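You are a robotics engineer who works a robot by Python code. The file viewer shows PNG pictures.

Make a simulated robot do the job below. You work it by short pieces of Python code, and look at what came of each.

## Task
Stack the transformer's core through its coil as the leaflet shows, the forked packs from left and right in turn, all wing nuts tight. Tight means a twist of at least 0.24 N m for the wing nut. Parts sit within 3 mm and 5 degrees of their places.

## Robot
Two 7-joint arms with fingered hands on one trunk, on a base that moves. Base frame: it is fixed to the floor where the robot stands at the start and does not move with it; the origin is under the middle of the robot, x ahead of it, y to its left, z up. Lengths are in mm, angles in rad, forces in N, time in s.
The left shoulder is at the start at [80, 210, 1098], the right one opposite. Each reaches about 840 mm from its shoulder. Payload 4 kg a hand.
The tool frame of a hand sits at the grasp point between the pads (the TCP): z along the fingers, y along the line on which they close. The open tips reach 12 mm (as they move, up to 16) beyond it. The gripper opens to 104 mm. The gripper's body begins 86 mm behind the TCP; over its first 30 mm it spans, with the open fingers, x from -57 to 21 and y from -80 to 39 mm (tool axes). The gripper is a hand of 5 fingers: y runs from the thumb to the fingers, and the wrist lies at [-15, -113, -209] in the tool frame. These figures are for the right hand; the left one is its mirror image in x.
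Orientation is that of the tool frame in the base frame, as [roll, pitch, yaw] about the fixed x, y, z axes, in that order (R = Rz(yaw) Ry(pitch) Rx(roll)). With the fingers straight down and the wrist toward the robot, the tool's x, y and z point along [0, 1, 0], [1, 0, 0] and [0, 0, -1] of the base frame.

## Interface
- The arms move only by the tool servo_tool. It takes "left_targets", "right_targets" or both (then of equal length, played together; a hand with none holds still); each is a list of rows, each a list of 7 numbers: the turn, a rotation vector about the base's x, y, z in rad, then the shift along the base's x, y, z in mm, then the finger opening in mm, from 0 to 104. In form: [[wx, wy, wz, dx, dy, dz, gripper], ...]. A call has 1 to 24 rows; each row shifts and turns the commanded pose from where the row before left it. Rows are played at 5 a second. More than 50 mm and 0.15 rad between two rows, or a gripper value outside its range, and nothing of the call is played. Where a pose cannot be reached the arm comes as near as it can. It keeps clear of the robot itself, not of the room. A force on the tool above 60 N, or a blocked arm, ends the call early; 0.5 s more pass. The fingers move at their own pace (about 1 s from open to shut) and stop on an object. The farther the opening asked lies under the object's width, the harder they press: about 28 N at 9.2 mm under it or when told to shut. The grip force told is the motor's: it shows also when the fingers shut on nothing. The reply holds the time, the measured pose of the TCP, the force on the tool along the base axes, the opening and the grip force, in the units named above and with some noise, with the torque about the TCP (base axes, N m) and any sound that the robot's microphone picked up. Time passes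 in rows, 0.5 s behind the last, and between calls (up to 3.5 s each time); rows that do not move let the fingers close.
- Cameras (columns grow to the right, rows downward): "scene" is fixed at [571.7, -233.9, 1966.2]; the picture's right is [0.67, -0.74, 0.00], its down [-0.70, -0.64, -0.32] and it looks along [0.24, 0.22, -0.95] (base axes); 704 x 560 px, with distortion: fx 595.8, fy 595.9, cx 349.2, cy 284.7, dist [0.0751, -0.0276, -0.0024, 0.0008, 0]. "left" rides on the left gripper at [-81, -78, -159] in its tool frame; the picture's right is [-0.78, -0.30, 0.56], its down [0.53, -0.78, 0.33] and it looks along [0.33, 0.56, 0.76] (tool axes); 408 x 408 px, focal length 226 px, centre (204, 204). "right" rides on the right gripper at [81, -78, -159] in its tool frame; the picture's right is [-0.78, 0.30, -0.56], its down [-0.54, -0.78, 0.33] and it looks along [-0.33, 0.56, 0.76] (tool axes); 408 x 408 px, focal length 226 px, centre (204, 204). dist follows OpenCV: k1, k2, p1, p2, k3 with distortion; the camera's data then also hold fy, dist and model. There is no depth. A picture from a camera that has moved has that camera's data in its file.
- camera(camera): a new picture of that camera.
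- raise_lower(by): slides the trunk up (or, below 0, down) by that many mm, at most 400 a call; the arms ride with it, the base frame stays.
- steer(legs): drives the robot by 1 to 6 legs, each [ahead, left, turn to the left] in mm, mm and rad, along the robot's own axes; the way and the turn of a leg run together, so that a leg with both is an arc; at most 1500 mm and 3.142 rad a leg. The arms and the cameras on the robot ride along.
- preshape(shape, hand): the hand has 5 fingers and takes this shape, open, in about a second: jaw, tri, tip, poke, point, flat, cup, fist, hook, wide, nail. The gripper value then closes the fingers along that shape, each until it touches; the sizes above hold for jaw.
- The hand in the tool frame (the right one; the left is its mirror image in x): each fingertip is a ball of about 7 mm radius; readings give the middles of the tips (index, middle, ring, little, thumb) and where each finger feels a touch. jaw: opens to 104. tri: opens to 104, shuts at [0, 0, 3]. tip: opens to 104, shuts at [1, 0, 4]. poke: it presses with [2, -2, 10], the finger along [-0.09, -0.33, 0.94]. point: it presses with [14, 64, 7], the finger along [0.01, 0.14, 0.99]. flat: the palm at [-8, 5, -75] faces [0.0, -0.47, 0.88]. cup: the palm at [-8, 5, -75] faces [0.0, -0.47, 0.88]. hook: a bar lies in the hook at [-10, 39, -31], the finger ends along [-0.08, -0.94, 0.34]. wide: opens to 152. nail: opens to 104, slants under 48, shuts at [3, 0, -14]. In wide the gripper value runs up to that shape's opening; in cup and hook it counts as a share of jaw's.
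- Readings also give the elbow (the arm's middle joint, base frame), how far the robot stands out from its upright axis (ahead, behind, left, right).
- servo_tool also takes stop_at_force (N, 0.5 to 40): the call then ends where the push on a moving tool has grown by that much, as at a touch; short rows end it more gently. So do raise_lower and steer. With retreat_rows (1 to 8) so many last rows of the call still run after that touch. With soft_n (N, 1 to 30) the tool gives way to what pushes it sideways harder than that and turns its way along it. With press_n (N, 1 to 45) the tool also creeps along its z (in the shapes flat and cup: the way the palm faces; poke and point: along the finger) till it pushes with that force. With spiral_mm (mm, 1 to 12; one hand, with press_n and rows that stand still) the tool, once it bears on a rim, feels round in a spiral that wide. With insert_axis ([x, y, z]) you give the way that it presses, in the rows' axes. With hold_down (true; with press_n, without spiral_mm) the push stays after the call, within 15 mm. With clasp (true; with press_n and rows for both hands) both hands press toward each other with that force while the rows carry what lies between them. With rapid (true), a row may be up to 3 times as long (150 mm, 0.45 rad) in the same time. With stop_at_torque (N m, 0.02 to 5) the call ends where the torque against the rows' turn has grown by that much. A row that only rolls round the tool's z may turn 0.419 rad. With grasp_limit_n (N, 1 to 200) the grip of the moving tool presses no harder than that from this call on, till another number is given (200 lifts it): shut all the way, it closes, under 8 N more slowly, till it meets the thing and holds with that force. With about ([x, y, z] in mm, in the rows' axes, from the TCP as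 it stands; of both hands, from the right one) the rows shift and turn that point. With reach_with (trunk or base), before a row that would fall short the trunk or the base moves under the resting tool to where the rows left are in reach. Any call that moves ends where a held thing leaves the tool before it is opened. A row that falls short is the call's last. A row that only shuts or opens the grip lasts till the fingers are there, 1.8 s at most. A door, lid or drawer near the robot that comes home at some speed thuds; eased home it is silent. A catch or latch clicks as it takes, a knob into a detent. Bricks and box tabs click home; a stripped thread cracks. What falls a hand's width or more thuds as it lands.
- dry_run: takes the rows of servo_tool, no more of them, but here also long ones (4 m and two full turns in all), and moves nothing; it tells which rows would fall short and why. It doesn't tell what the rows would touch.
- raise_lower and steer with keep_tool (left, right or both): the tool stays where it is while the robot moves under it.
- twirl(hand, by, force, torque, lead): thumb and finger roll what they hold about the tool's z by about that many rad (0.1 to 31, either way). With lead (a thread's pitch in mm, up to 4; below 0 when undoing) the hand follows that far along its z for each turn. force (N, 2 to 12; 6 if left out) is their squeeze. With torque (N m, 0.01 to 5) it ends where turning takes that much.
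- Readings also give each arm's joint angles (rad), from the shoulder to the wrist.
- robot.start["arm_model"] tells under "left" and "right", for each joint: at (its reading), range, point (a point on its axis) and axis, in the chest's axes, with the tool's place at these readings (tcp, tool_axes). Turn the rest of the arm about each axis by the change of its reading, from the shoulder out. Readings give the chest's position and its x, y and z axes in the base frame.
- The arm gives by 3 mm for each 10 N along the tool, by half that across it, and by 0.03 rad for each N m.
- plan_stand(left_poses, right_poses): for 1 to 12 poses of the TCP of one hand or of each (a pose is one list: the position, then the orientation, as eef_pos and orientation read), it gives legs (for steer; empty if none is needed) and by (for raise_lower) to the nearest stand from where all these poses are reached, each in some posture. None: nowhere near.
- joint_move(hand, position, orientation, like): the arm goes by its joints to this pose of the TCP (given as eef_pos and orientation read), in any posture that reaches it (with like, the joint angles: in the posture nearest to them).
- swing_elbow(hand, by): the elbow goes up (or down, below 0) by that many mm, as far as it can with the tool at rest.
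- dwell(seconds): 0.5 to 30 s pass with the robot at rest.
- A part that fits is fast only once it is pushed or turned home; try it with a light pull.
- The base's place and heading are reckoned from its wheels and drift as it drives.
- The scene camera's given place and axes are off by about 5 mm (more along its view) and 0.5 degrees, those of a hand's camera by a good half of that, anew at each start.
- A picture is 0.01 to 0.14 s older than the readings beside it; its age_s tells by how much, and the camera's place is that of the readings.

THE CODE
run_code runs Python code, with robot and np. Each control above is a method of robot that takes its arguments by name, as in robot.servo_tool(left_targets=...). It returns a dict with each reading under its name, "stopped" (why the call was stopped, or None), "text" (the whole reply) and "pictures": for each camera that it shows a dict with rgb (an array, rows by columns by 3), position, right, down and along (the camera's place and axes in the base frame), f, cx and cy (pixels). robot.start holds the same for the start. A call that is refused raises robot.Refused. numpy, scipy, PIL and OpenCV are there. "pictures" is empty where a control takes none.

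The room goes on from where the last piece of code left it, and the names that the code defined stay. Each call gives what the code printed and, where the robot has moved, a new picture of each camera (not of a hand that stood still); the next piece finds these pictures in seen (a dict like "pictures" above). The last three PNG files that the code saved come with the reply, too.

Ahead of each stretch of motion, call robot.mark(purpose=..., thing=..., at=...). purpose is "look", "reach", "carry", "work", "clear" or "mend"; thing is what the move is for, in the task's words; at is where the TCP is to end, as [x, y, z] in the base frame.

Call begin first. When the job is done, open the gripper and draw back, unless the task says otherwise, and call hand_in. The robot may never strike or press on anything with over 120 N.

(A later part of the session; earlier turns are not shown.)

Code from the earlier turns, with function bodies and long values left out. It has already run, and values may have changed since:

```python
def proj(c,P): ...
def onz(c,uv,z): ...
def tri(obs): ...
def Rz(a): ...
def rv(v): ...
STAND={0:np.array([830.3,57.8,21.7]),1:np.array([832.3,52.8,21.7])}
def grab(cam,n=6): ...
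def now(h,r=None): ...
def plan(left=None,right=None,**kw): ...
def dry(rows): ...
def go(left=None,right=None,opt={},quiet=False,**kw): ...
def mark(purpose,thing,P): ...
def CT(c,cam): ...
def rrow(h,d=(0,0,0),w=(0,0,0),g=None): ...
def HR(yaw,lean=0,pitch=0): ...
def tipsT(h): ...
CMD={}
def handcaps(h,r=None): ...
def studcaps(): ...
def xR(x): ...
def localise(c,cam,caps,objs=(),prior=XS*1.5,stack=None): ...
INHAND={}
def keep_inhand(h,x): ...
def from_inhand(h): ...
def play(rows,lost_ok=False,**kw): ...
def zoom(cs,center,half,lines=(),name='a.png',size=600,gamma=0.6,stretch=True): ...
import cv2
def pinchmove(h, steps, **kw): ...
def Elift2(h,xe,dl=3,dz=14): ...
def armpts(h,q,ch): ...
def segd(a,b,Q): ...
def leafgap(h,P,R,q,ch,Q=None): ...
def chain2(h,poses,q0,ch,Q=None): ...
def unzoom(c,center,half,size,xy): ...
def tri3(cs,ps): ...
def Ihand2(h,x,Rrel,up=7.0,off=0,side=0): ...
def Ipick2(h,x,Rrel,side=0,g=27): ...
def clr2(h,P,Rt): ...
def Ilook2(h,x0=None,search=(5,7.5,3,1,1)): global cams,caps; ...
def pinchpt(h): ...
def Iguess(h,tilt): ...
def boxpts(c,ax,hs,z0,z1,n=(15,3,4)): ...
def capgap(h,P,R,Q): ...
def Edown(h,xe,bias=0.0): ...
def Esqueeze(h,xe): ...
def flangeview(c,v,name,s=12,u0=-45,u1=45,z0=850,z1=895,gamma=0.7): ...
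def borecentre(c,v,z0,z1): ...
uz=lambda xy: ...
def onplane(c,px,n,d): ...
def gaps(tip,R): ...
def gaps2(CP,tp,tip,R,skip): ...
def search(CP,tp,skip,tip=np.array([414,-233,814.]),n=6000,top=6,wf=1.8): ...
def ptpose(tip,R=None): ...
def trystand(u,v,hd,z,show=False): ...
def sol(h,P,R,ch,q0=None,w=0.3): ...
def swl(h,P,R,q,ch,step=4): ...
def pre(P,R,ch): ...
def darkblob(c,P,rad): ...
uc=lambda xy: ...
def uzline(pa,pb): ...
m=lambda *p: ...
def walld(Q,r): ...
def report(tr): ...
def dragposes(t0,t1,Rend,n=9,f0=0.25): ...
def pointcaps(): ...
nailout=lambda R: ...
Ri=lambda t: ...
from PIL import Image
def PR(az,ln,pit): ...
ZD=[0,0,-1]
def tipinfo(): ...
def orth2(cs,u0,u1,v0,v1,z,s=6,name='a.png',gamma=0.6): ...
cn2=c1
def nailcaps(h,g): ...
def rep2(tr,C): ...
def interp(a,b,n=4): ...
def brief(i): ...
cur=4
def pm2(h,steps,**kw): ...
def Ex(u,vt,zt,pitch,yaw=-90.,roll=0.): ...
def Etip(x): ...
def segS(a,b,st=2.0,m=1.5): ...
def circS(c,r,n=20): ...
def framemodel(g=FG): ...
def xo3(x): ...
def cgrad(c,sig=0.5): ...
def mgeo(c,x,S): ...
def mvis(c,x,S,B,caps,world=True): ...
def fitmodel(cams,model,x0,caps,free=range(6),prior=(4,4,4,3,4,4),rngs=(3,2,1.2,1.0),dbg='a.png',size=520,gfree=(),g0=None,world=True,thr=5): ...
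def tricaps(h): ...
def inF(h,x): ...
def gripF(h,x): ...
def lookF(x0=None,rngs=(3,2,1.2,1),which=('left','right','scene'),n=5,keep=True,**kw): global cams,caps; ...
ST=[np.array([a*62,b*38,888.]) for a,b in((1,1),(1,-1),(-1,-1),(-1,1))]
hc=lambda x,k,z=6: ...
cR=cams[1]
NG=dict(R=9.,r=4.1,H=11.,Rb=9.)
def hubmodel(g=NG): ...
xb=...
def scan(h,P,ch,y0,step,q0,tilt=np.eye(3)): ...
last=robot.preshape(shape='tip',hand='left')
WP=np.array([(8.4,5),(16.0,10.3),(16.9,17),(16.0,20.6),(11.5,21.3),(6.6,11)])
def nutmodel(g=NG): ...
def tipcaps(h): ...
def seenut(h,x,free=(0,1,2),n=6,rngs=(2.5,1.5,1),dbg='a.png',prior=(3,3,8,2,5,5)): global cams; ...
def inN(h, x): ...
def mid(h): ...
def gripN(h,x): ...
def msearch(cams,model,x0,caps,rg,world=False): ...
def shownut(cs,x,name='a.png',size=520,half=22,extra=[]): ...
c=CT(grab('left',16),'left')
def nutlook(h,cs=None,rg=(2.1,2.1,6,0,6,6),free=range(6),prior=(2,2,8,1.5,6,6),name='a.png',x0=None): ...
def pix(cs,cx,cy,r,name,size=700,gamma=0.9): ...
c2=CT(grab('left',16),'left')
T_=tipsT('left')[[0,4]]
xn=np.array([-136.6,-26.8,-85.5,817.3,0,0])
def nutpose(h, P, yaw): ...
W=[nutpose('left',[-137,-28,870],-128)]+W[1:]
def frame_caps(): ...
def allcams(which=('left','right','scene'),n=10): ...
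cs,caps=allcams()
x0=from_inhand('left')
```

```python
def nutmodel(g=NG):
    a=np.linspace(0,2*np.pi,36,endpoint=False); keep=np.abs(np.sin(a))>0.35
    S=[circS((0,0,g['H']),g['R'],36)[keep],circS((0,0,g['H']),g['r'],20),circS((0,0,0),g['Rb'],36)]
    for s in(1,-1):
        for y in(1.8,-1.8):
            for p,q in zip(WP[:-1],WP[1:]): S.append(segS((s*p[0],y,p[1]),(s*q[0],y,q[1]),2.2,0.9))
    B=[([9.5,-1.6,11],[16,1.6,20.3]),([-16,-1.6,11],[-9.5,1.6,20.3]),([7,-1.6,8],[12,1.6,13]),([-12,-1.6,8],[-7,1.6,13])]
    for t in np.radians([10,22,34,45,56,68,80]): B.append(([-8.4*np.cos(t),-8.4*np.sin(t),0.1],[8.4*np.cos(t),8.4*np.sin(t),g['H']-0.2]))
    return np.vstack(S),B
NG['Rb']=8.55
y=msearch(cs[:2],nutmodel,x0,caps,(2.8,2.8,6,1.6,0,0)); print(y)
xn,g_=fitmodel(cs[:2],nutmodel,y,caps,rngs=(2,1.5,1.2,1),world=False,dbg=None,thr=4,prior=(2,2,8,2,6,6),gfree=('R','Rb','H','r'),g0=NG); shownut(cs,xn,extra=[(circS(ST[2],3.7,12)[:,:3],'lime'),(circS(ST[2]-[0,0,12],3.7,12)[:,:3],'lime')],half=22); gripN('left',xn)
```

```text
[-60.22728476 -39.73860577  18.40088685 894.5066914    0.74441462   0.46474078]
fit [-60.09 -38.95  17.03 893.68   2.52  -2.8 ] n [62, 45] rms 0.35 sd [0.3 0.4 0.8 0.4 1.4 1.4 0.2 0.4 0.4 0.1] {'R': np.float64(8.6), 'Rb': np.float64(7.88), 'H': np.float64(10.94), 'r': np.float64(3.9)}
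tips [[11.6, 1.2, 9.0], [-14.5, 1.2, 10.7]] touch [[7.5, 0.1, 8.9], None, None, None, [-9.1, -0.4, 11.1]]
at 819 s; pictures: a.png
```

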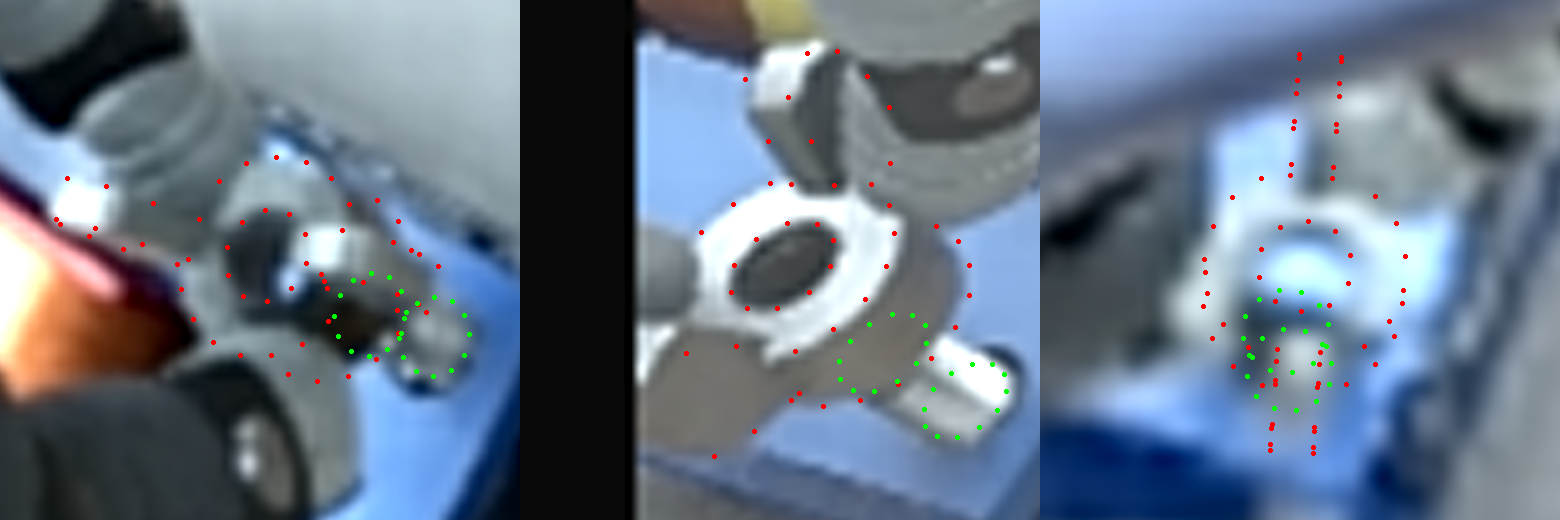

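```python
def hub2(g):
    S,B=nutmodel(g); n_=int((np.abs(np.sin(np.linspace(0,2*np.pi,36,endpoint=False)))>0.35).sum())+20+36; return S[:n_],B
for H0 in (8,9.5,11):
    g0=dict(R=8.55,r=3.95,H=H0,Rb=8.55)
    xb2,gb=fitmodel([cn2],hub2,[xb[0],xb[1],-46,811.5-H0,0,0],[],free=(0,1,3),rngs=(3,2,1),world=False,size=500,dbg='b.png',gfree=('H','Rb'),g0=g0,thr=2.5)
ctr=xo3(xn)+[0,0,11]
px=[unzoom(c_,ctr,22,520,q) for c_,q in zip(cs,((265,258),(265,265),(268,262)))]
```

```text
fit [291.56 -41.44 -46.   804.02   0.     0.  ] n [41] rms 0.31 sd [0.3 0.2 0.9 0.8 0.4] {'H': np.float64(8.12), 'Rb': np.float64(8.43)}
fit [291.52 -41.4  -46.   802.25   0.     0.  ] n [46] rms 0.3 sd [0.3 0.2 0.9 0.8 0.4] {'H': np.float64(9.92), 'Rb': np.float64(8.54)}
fit [291.54 -41.41 -46.   801.22   0.     0.  ] n [44] rms 0.33 sd [0.3 0.2 0.9 0.8 0.6] {'H': np.float64(10.93), 'Rb': np.float64(8.04)}
at 819 s; pictures: b.png
```

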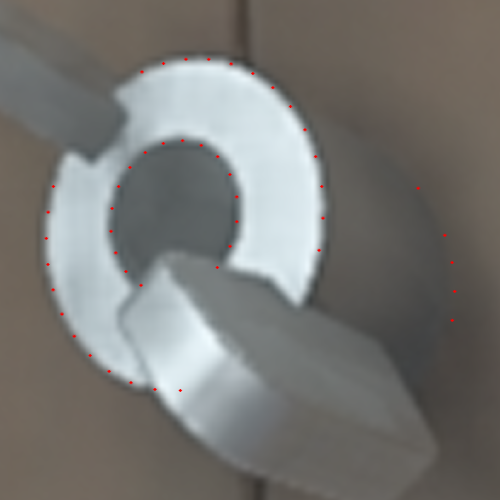

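```python
NG.update(H=10.,Rb=8.5,R=8.55); WP[0,1]=4.5; WP[-1,1]=10.2
Pt_,e=tri(list(zip(cs,px))); print(Pt_,e); Pt_,e=tri(list(zip(cs[:2],px[:2]))); print(Pt_,e)
for r0,p0 in((0,0),(6,0),(-6,0),(0,6),(0,-6)):
    y=np.array([0,0,16,0,r0,p0],float); o=Pt_-xR(y)@[0,0,10]; y[[0,1,3]]=o
    xn=fitmodel(cs[:2],nutmodel,y,caps,rngs=(1.5,1.2,1,1),world=False,dbg=None,thr=4,prior=(2,2,8,2,8,8))
y=np.array([0,0,16,0,0,0],float); y[[0,1,3]]=Pt_-[0,0,10]
xn=fitmodel(cs[:2],nutmodel,y,caps,rngs=(1.5,1.2,1,1),world=False,dbg=None,thr=4,prior=(2,2,8,2,8,8))
shownut(cs[:2],xn,half=20,size=750); gripN('left',xn)
```

```text
[-60.15289013 -39.43667799 904.38956953] [array([ 0. , -0.2]), array([ 0.2, -0.1]), array([-0.1,  0.1])]
[-60.24032727 -39.29360522 904.3076234 ] [array([0., 0.]), array([-0. , -0.1])]
fit [-59.78 -38.84  16.67 894.51   2.67  -4.46] n [64, 48] rms 0.32 sd [0.3 0.3 0.7 0.2 1.1 1.3] {}
fit [-60.26 -38.56  16.73 894.36   4.53  -1.79] n [60, 45] rms 0.35 sd [0.3 0.3 0.7 0.2 1.1 1.5] {}
fit [-59.88 -38.86  16.85 894.53   2.7   -4.02] n [66, 50] rms 0.35 sd [0.3 0.3 0.8 0.2 1.2 1.4] {}
fit [-60.4  -38.61  16.85 894.36   4.62  -0.67] n [60, 45] rms 0.37 sd [0.3 0.3 0.7 0.2 1.1 1.4] {}
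fit [-59.74 -38.85  16.62 894.54   2.61  -4.66] n [65, 48] rms 0.33 sd [0.3 0.3 0.7 0.2 1.1 1.3] {}
fit [-59.78 -38.84  16.67 894.51   2.67  -4.46] n [64, 48] rms 0.32 sd [0.3 0.3 0.7 0.2 1.1 1.3] {}
tips [[11.4, 0.9, 8.2], [-14.7, 0.9, 9.9]] touch [[7.3, -0.2, 8.0], None, None, None, [-9.3, -0.7, 10.3]]
at 819 s; pictures: a.png
```

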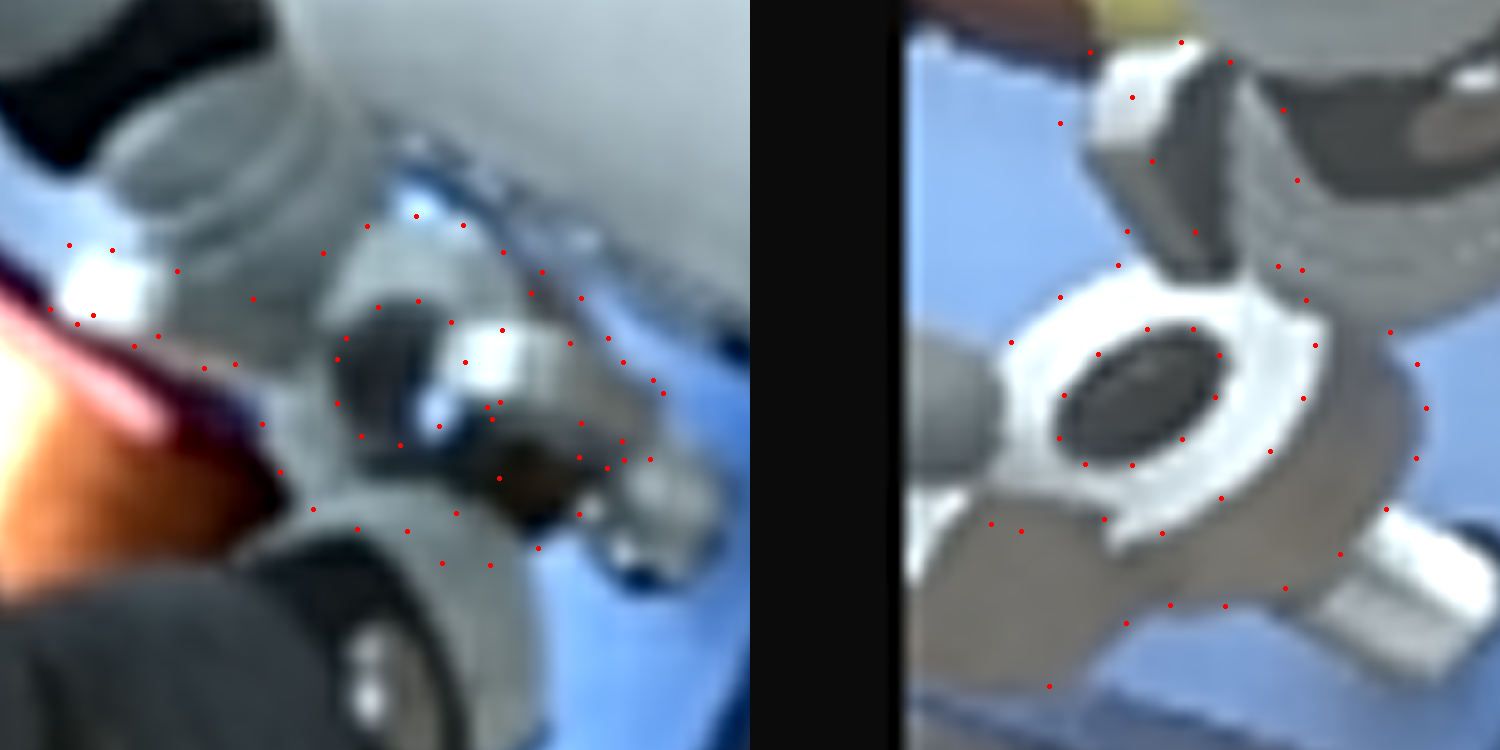

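```python
print(onz(cR,unzoom(cR,(-62,-38,882),16,600,(243,262)),888))
xn=np.array([-60.1,-38.75,16.7,894.4,3.2,-2.2]); keep_inhand('left',xn)
def nut_to(h,P,fix=1.0,dyaw=0):
    # command that takes the held nut's bottom centre to P, upright
    x=from_inhand(h); ax=xR(x)[:,2]; w=np.cross(ax,[0,0,1])*fix; Pn,Rn=now(h); P0,R0=CMD[h]; dR=Rz(np.radians(dyaw))@rv(w)
    return np.array(P,float)+dR@(Pn-xo3(x))+(P0-Pn)*0.5,dR@Rn
P,R=nut_to('left',[-62,-38,890.5],0.85)
go(left=[(P,R,0)],vmax=2.5,wmax=0.025,opt=dict(stop_at_force=2,grasp_limit_n=11))
cs,caps=allcams(('left','right')); x0=from_inhand('left')
xn=fitmodel(cs,nutmodel,msearch(cs,nutmodel,x0,caps,(1.4,1.4,3,0.8,0,0)),caps,rngs=(1.5,1.2,1),world=False,dbg=None,thr=4,prior=(2,2,8,2,4,4)); print(x0.round(2))
shownut(cs,xn,half=20,size=700); gripN('left',xn)
```

```text
[-61.96069351 -39.01840627 888.        ]
  track err left [ 1.5 -2.1 -0.4] [ 0.07  0.3  -0.05]
left T [-59.5 -37.2 902.1] rpy [ -3.2  -0.3 -35.2] F [ 0.8 -0.5 -0.1] M [-0.04 -0.   -0.02] w 10.4 gf 4.6 q [-0.17  0.47 -1.25  1.93 -0.02 -1.6   0.89] elb [-117.  310.  958.]
    tips [-0.9, 12.0, 4.2] [-0.5, -12.9, 3.1] mean F 
  t 820.5 chest z 1231.2 ['left_touch: [[-1.9, 8.4, 3.6], -, -, -, [-2.1, -7.3, 3.2]]']
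 loc left [ 0.95  0.2   0.19  0.07 -0.17 -0.1 ] [31] 2 cost 4.6
 loc right [-0.12  0.97  0.32  0.21  0.21 -0.24] [8] 2 cost 9.0
fit [-62.5  -39.32  19.41 891.38   1.09   1.48] n [59, 56] rms 0.35 sd [0.3 0.3 0.7 0.2 1.2 1.4] {}
[-60.44 -39.29  16.71 889.61   0.63  -0.06]
tips [[13.2, 2.6, 6.6], [-11.7, 2.6, 7.6]] touch [[9.7, 1.5, 7.3], None, None, None, [-6.0, 1.1, 7.6]]
at 821 s; pictures: scene, left, a.png
```

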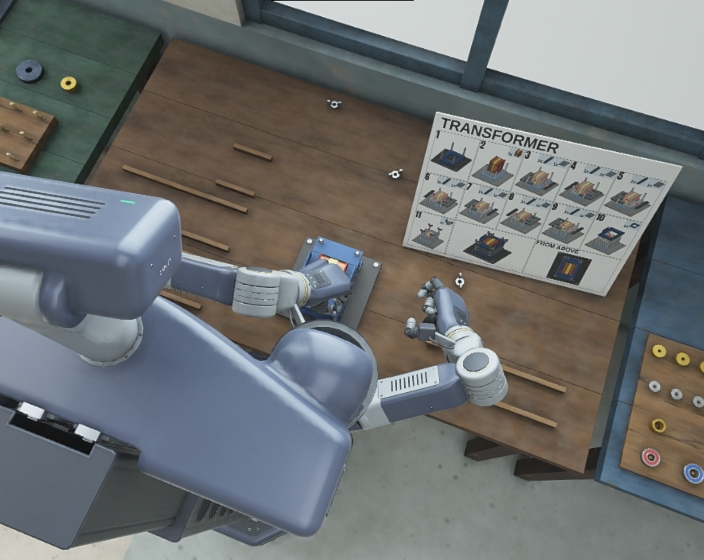

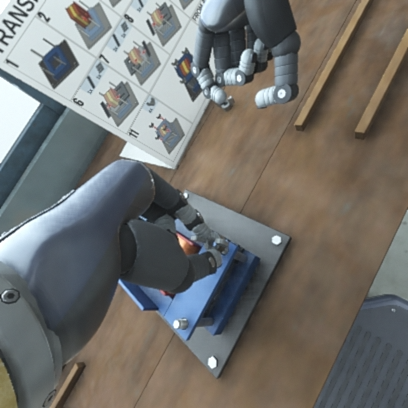

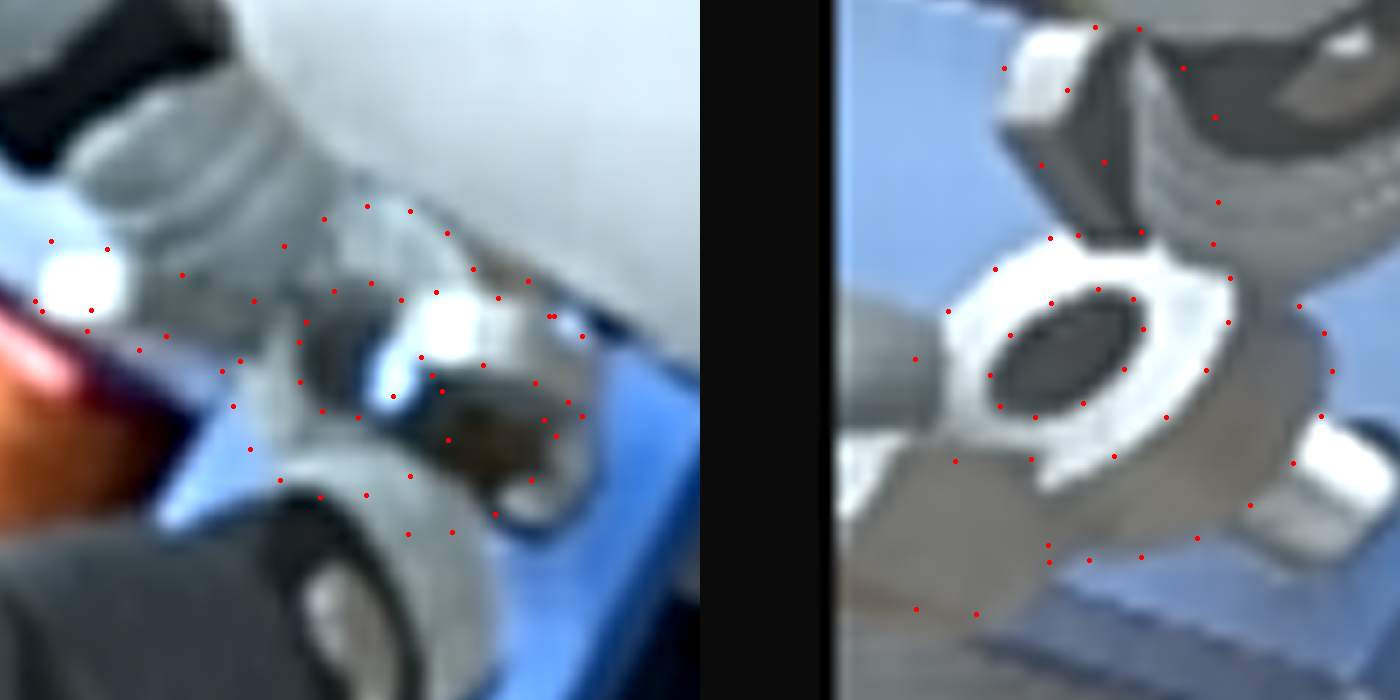

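```python
cS=CT(grab('scene',16),'scene'); cs3=cs+[cS]; ctr=np.array([-62,-38,901.])
zoom(cs3,ctr,14,name='a.png',size=520,gamma=1.0,lines=[([ctr],'red')])
```

```text
at 821 s; pictures: a.png
```

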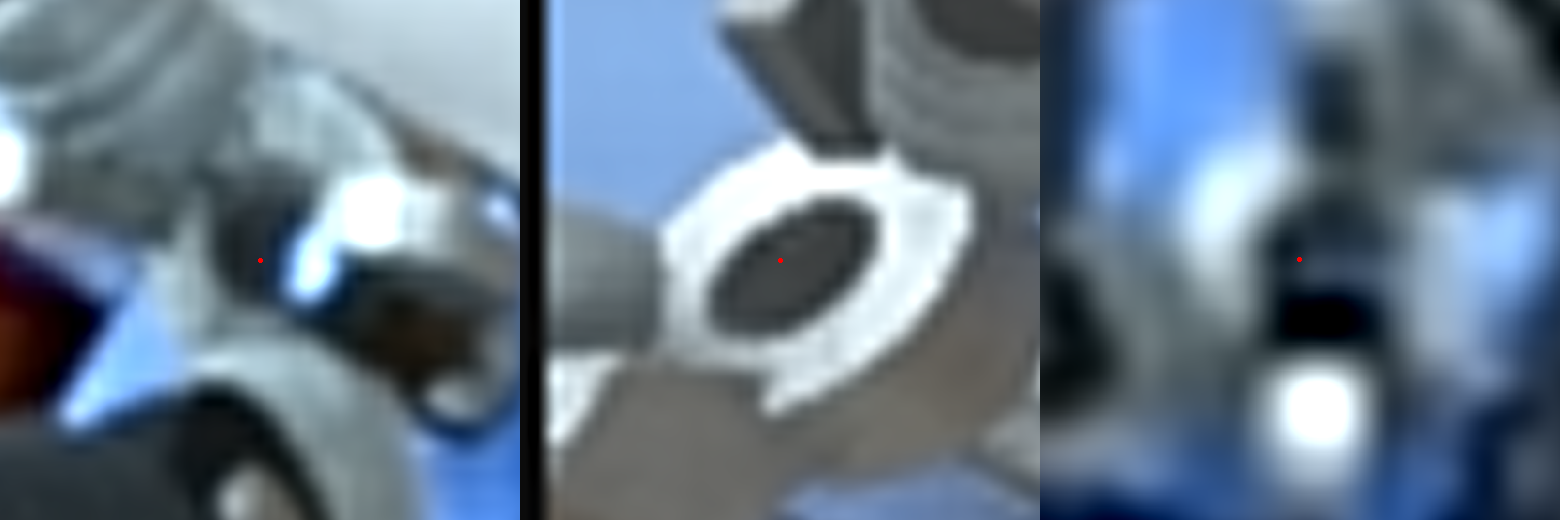

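```python
px=[unzoom(c_,ctr,14,520,q) for c_,q in zip(cs3,((278,240),(273,267),(288,255)))]
print(tri(list(zip(cs3,px))))
zoom([cS,cs[1]],ST[1],12,name='a.png',size=400,gamma=1.0,lines=[(circS(ST[1],3.7,12)[:,:3],'red'),(circS(ST[1]-[0,0,12],3.7,12)[:,:3],'lime')])
zoom([cS,cs[0]],ST[3],12,name='b.png',size=400,gamma=1.0,lines=[(circS(ST[3],3.7,12)[:,:3],'red'),(circS(ST[3]-[0,0,12],3.7,12)[:,:3],'lime')])
zoom([cR,cs[1]],ST[2],12,name='c.png',size=400,gamma=1.0,lines=[(circS(ST[2],3.7,12)[:,:3],'red'),(circS(ST[2]-[0,0,12],3.7,12)[:,:3],'lime')])
```

```text
(array([-61.91261503, -39.31373838, 901.11597715]), [array([-0.5, -0.2]), array([ 0.4, -0.2]), array([-0.1,  0.3])])
at 821 s; pictures: a.png, b.png, c.png
```

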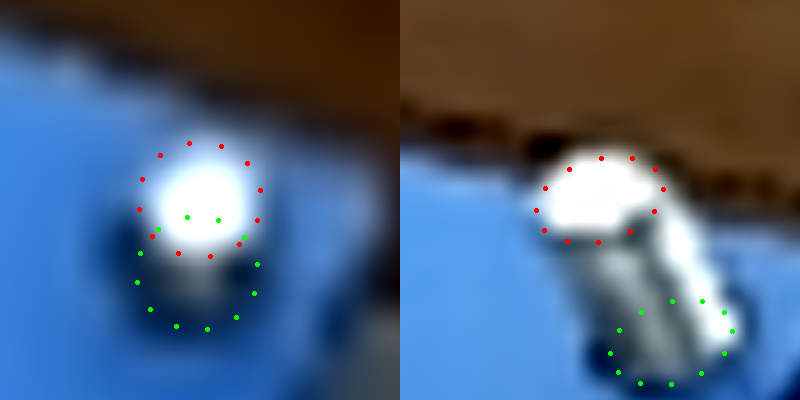

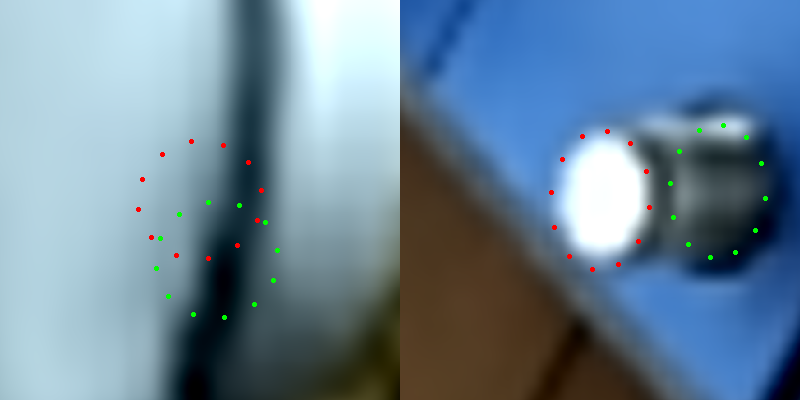

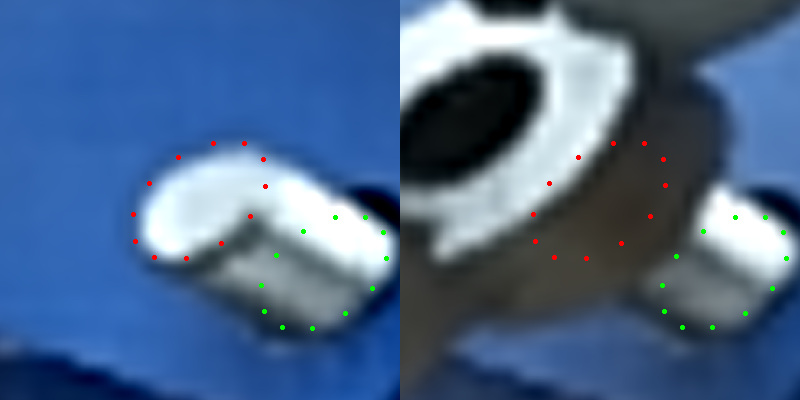

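```python
xn=np.array([-62.2,-39.2,19,891.1,1.1,1.0]); keep_inhand('left',xn)
play({'left':[rrow('left',(0.1,1.1,-0.7))]+[rrow('left',(0,0,-0.8))]*9},stop_at_force=1.8); print(from_inhand('left').round(1))
def nutfit(h,which=('left','right','scene'),x0=None,rg=(1.4,1.4,3,0.8,0,0),keep=False,show=True,half=20):
    global cs,caps
    cs,caps=allcams(which); x0=from_inhand(h) if x0 is None else np.array(x0,float); cc=[c_ for c_,k in zip(cs,which) if k!='scene']
    x=fitmodel(cc,nutmodel,msearch(cc,nutmodel,x0,caps,rg),caps,rngs=(1.5,1.2,1),world=False,dbg=None,thr=4,prior=(2,2,8,2,4,4)); print('  was',x0.round(2))
    if show: shownut(cs,x,half=half,size=520)
    if keep: keep_inhand(h,x)
    return x
xn=nutfit('left'); gripN('left',xn)
```

```text
track err left [-0.8 -0.8  0.3] [0.03 0.15 0.09]
left T [-60.9 -35.9 894.7] rpy [ -3.2  -0.3 -35. ] F [ 0.5  0.5 -0.3] M [-0.03  0.02  0.  ] w 11.3 gf 4.8 q [-0.15  0.44 -1.27  1.92 -0.04 -1.57  0.88] elb [-129.  315.  953.]
    tips [-0.8, 11.4, 3.7] [-1.0, -13.9, 3.3] mean F 
  t 822.8 chest z 1231.2 ['left_touch: [[-2.5, 7.2, 3.7], -, -, -, [-1.5, -8.0, 2.9]]']
[-63.6 -37.9  19.1 883.7   1.1   1. ]
 loc left [ 1.   -0.39 -0.25 -0.08 -0.13 -0.12] [31] 2 cost 7.2
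 loc right [-0.12  0.95  0.33  0.21  0.21 -0.26] [8] 2 cost 9.4
fit [-62.56 -38.21  18.61 883.99  -1.07   2.07] n [64, 49] rms 0.37 sd [0.3 0.4 0.7 0.3 1.2 1.5] {}
  was [-63.62 -37.9   19.11 883.7    1.1    1.  ]
tips [[11.5, 1.8, 7.1], [-13.8, 1.8, 7.4]] touch [[7.3, 0.1, 7.2], None, None, None, [-7.9, 1.2, 7.9]]
at 823 s; pictures: scene, left, a.png
```

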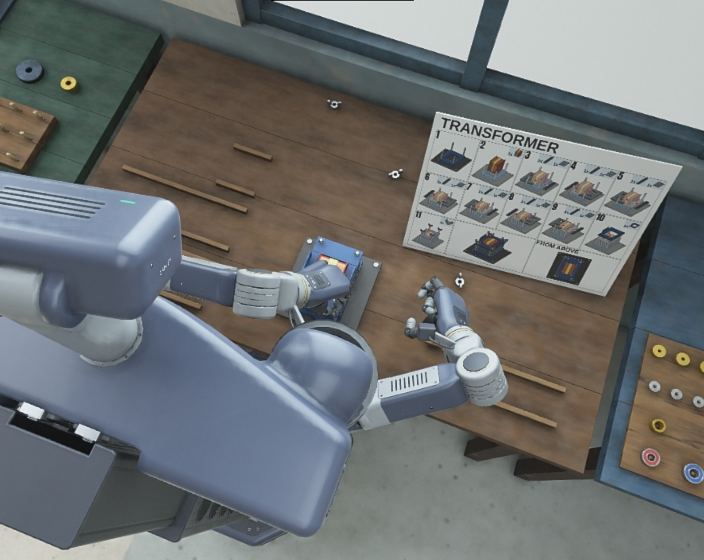

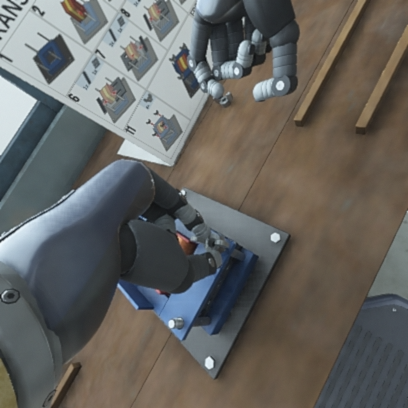

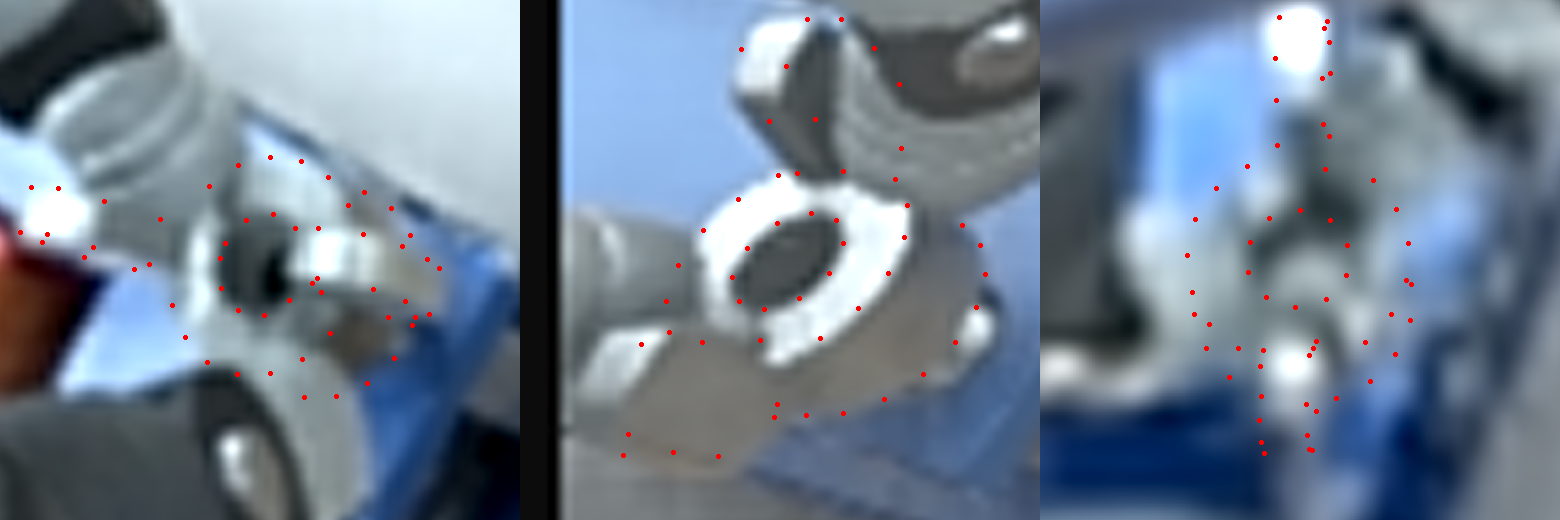

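```python
keep_inhand('left',xn)
play({'left':[rrow('left',(0.2,0,-0.7))]*2+[rrow('left',(0,0,-0.7))]*5},stop_at_force=1.8); print(from_inhand('left').round(1))
xn=nutfit('left'); gripN('left',xn)
```

```text
left T [-59.6 -34.4 890.8] rpy [ -3.2  -0.3 -35.2] F [-1.1 -0.9  0. ] M [0.   0.01 0.02] w 10.6 gf 6.7 q [-0.13  0.43 -1.27  1.91 -0.04 -1.56  0.88] elb [-130.  319.  953.]
    tips [-0.8, 11.4, 3.7] [0.2, -13.3, 2.4] mean F 
  t 825.0 chest z 1231.2 ['left_touch: [[-1.2, 6.9, 4.6], -, -, -, [-2.1, -8.0, 3.1]]', "stopped in row 7 (left hand): the force on the tool changed by as much as was asked; the commanded pose now lies on the row's line, as far along as the tool got"]
[-61.2 -36.7  18.5 880.1  -1.1   2.1]
 loc left [ 0.76  0.39  0.26  0.11 -0.13 -0.07] [30] 2 cost 4.2
 loc right [-0.12  0.96  0.31  0.21  0.21 -0.24] [8] 2 cost 8.6
fit [-62.33 -37.91  18.82 879.61   1.24   0.04] n [62, 56] rms 0.34 sd [0.3 0.3 0.6 0.2 1.1 1. ] {}
  was [-61.22 -36.69  18.5  880.09  -1.07   2.07]
tips [[11.5, 4.0, 7.6], [-13.2, 4.0, 8.7]] touch [[7.0, 3.3, 6.7], None, None, None, [-7.8, 1.9, 8.2]]
at 825 s; pictures: scene, left, a.png
```

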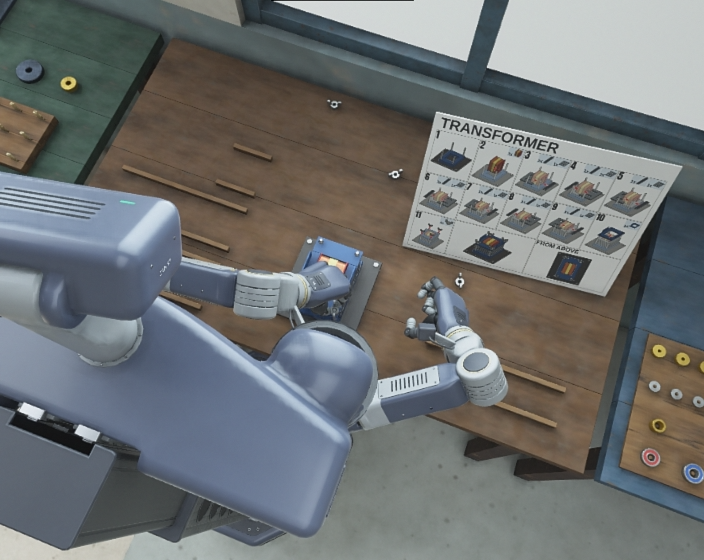

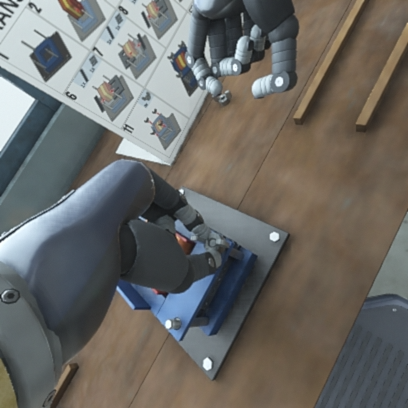

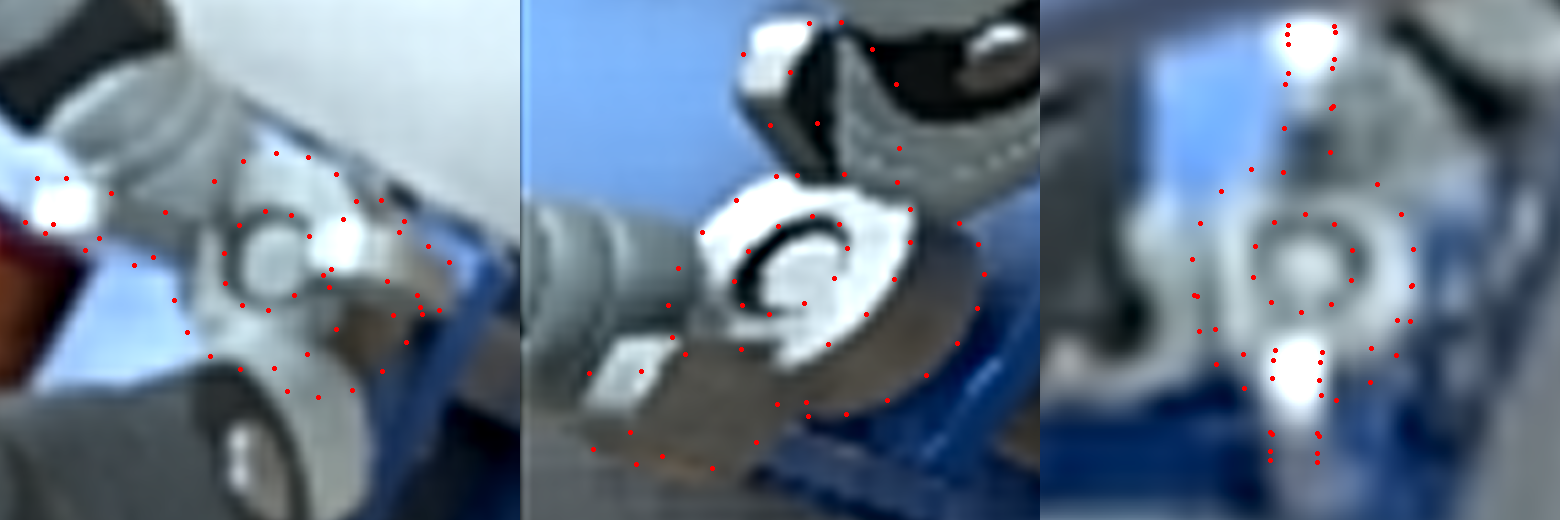

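```python
keep_inhand('left',xn); mark('work','wing nut',now('left')[0])
play({'left':[rrow('left',(-0.6,-0.7,0))]*2+[rrow('left')]*3},press_n=2,insert_axis=ZD); print(from_inhand('left').round(1))
xn=nutfit('left',x0=np.r_[-62.1,-38,18.8,from_inhand('left')[3],0,0]); gripN('left',xn)
```

```text
left T [-59.9 -35.1 890. ] rpy [ -3.2  -0.4 -35. ] F [0.4 1.1 0.4] M [-0.01  0.03  0.01] w 9.7 gf 9.7 q [-0.14  0.43 -1.27  1.91 -0.04 -1.56  0.88] elb [-125.  317.  952.]
    tips [-0.8, 11.4, 3.7] [0.2, -13.3, 2.4] mean F [0.18 2.14 1.29]
  t 826.5 chest z 1231.2 ['left_touch: [[-1.4, 7.2, 3.5], -, -, -, [-0.3, -7.6, 3.4]]']
[-62.7 -38.6  18.9 878.8   1.1  -0. ]
 loc left [ 1.34  0.2   0.35  0.1  -0.22 -0.17] [31] 2 cost 6.9
 loc right [-0.12  1.05  0.33  0.23  0.22 -0.26] [8] 2 cost 8.9
fit [-62.14 -37.8   18.91 879.75   1.44  -0.95] n [64, 56] rms 0.32 sd [0.3 0.3 0.7 0.2 1.1 1.1] {}
  was [-62.1  -38.    18.8  878.81   0.     0.  ]
tips [[11.6, 3.0, 6.7], [-13.2, 3.0, 7.8]] touch [[7.4, 2.2, 6.9], None, None, None, [-7.4, 2.7, 6.8]]
at 826 s; pictures: scene, a.png
```

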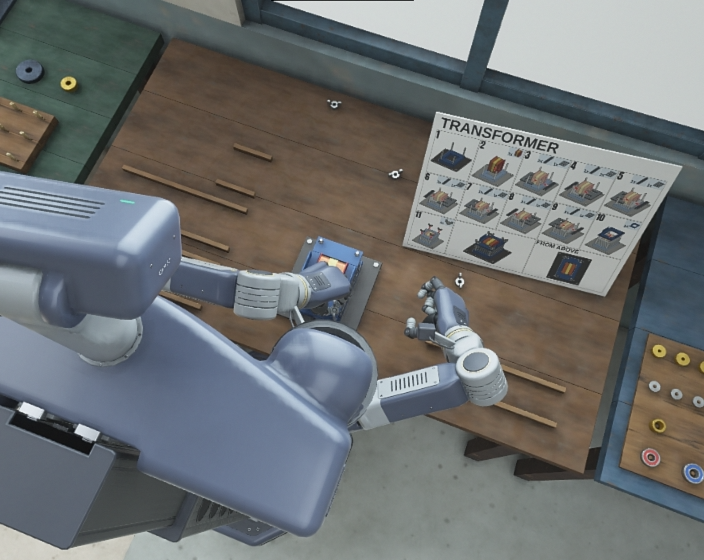

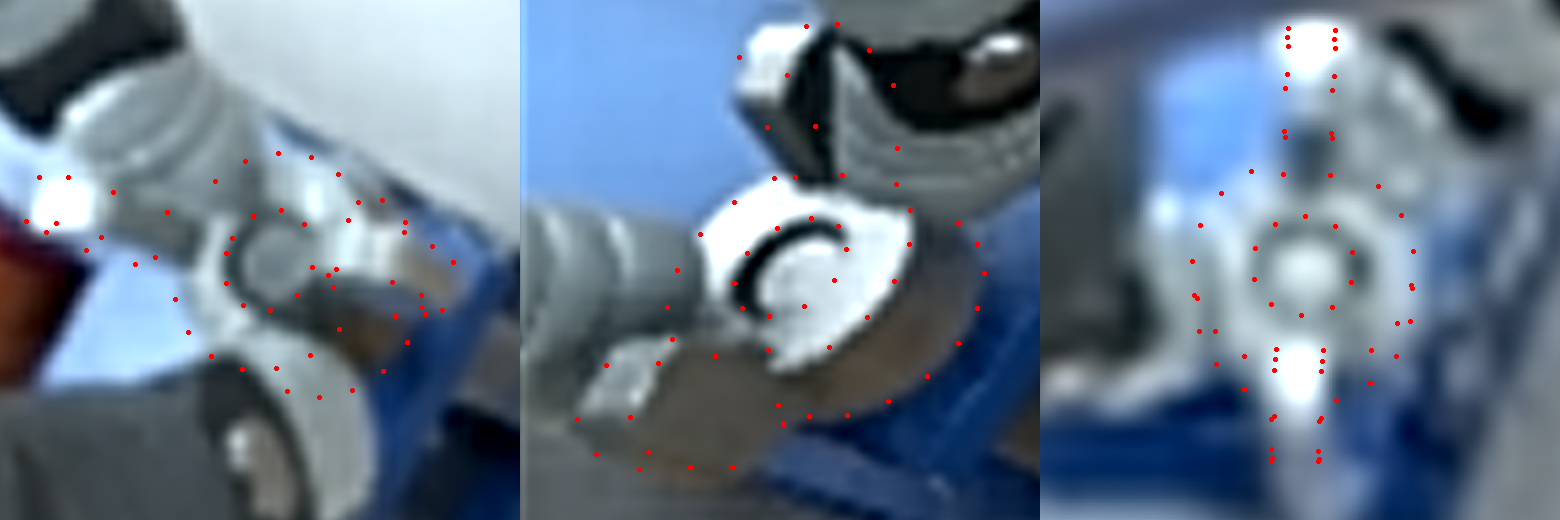

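```python
def turn(h,axis_uv,deg,step=8.0,dz=0.0,**kw):
    # turn the hand about the upright through axis_uv
    P,R=now(h); n=int(np.ceil(abs(deg)/step)); Z=Rz(np.radians(STAND[cur][2])); ab=Z@np.r_[np.array(axis_uv)-P[:2],0]
    v=np.ones(n); 
    if n>4: v[0]=v[-1]=0.6
    v=v/v.sum()
    if abs(deg)*v.max()>8.5: return turn(h,axis_uv,deg,step*0.95,dz,**kw)
    r=play({h:[rrow(h,(0,0,dz*f),(0,0,deg*f)) for f in v]},about=[float(a) for a in ab],gain=1,**kw); return r
turn('left',(-62.1,-37.9),-135,press_n=2.5,insert_axis=ZD,stop_at_torque=0.2)
print(from_inhand('left').round(1)); print(last['text'][-300:])
xn=nutfit('left',x0=np.r_[-62.1,-38,from_inhand('left')[2],879.2,0,0],rg=(0.7,0.7,18,0.8,0,0)); gripN('left',xn)
```

```text
left T [-63.5 -46.7 889.1] rpy [  -2.6   -0.6 -170.1] F [ 0.9 -6.3  1.2] M [-0.02  0.02  0.03] w 9.9 gf 10.7 q [-0.35  1.03 -1.18  1.1   1.57 -1.7  -1.57] elb [  -6.  244. 1067.]
    tips [-0.8, 11.4, 3.7] [0.5, -12.2, 2.7] mean F 
  t 830.3 chest z 1230.5 ['left_touch: [[-3.0, 7.9, 3.4], -, -, -, [-3.1, -7.3, 3.0]]']
[ -64.1  -42.4 -116.1  877.9    1.3   -0.7]
turn about the tool's z of: [1.571, -2.967]
trunk travel left (down, up): [-603.0, 237.0]
robot x, y, heading: [490.3, 34.9, 0.37]
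stands out: [439.0, 270.0, 290.0, 478.0]
chest position: [493.9, 33.1, 1230.5]
chest axes: [[0.9319, 0.3627, -0.0018], [-0.3627, 0.9319, 0.0023], [0.0025, -0.0015, 1.0]]
 loc left [ 0.2   1.14  0.05  0.17 -0.03 -0.06] [] 1 cost 2.2
 loc right [ 0.04  0.52  0.2   0.11  0.11 -0.18] [8] 2 cost 4.3
fit [ -62.39  -38.45 -112.13  879.39    0.55    1.11] n [65] rms 0.32 sd [0.7 0.8 1.2 1.5 1.7 1.8] {}
  was [ -62.1   -38.   -116.09  879.2     0.      0.  ]
tips [[13.5, 7.8, 6.2], [-10.1, 7.8, 6.9]] touch [[10.1, 5.4, 6.5], None, None, None, [-5.0, 4.4, 6.8]]
at 830 s; pictures: scene, left, a.png
```

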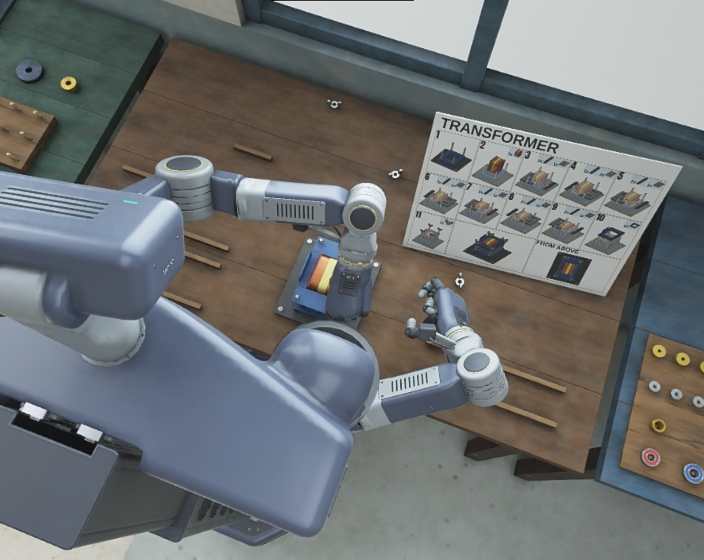

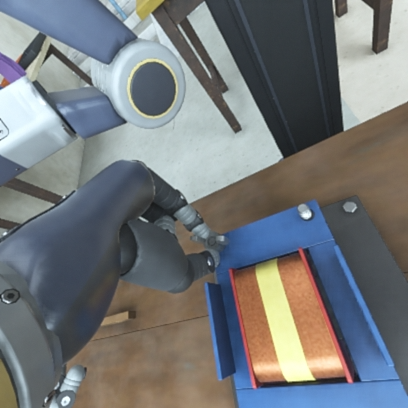

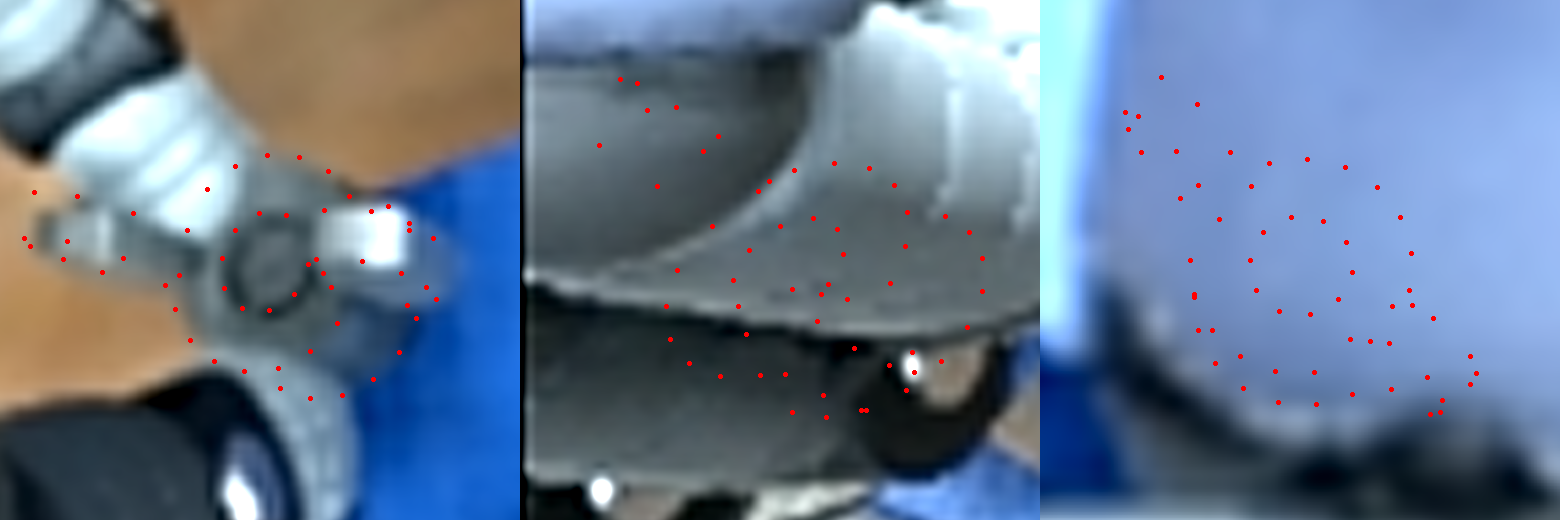

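```python
wing=-112.
TI=np.array([0.5,57.6,2.3])
def crankpose(c,ang,z,R,rho=16.3): return np.array([c[0]+rho*np.cos(np.radians(ang)),c[1]+rho*np.sin(np.radians(ang)),z])-R@TI,R
RK=HR(-95,0,10)
play({'left':[rrow('left',(0,1.2,0),g=22),rrow('left',(0,1.5,0),g=26)]},lost_ok=True,quiet=True); print(inN('left',xn),last.get('left_touch'))
P0,R0=CMD['left']; A=crankpose(ST[2],wing+80,879.3+36,RK)
mark('reach','wing nut (its wing, with the index finger)',crankpose(ST[2],wing+80,879.3+17,RK)[0])
go(left=[(P0+[0,0,24],R0,28),(P0+[0,14,36],HR(-150,0,2),50),A+(104,)],vmax=25,wmax=0.14,rnd=10); print(last['left_fingertips'])
xn=nutfit('left',x0=np.r_[-62.1,-38,wing,879.3,0,0],rg=(0.7,0.7,12,0.8,0,0)); print(tipsT('left')[[0,4]].round(1))
```

```text
[[ 16.2   1.9   5.5]
 [-20.4   1.9   4.9]] None
  track err left [-1.3  1.5 -1.8] [-0.09  0.24  0.18]
left T [-45.   11.  925.8] rpy [ -0.2   9.9 -94.9] F [ 0.1 -0.1 -0.5] M [0.   0.03 0.  ] w 96.8 gf 0.0 q [ 0.1   0.81 -1.25  1.84  0.94 -1.52 -0.18] elb [ -39.  352. 1016.]
    tips [-0.3, 57.7, 2.2] [0.3, -59.0, 0.6] mean F 
  t 834.1 chest z 1230.2 []
[[-0.3, 57.7, 2.2], [8.9, -3.9, -47.4], [25.3, -6.8, -55.5], [36.0, -8.2, -62.6], [0.3, -59.0, 0.6]]
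 loc left [ 0.1   0.41 -0.04  0.11 -0.01 -0.09] [31] 2 cost 2.8
 loc right [ 0.2   0.59  0.43  0.15  0.07 -0.27] [7] 2 cost 7.2
fit [ -62.25  -38.7  -109.08  879.47    0.67    1.83] n [93, 91] rms 0.34 sd [0.2 0.2 0.8 0.2 1.1 1.3] {}
  was [ -62.1  -38.  -112.   879.3    0.     0. ]
[[-50.1 -45.2 913.7]
 [-39.8  69.  935.3]]
at 836 s; pictures: scene, left, a.png
```

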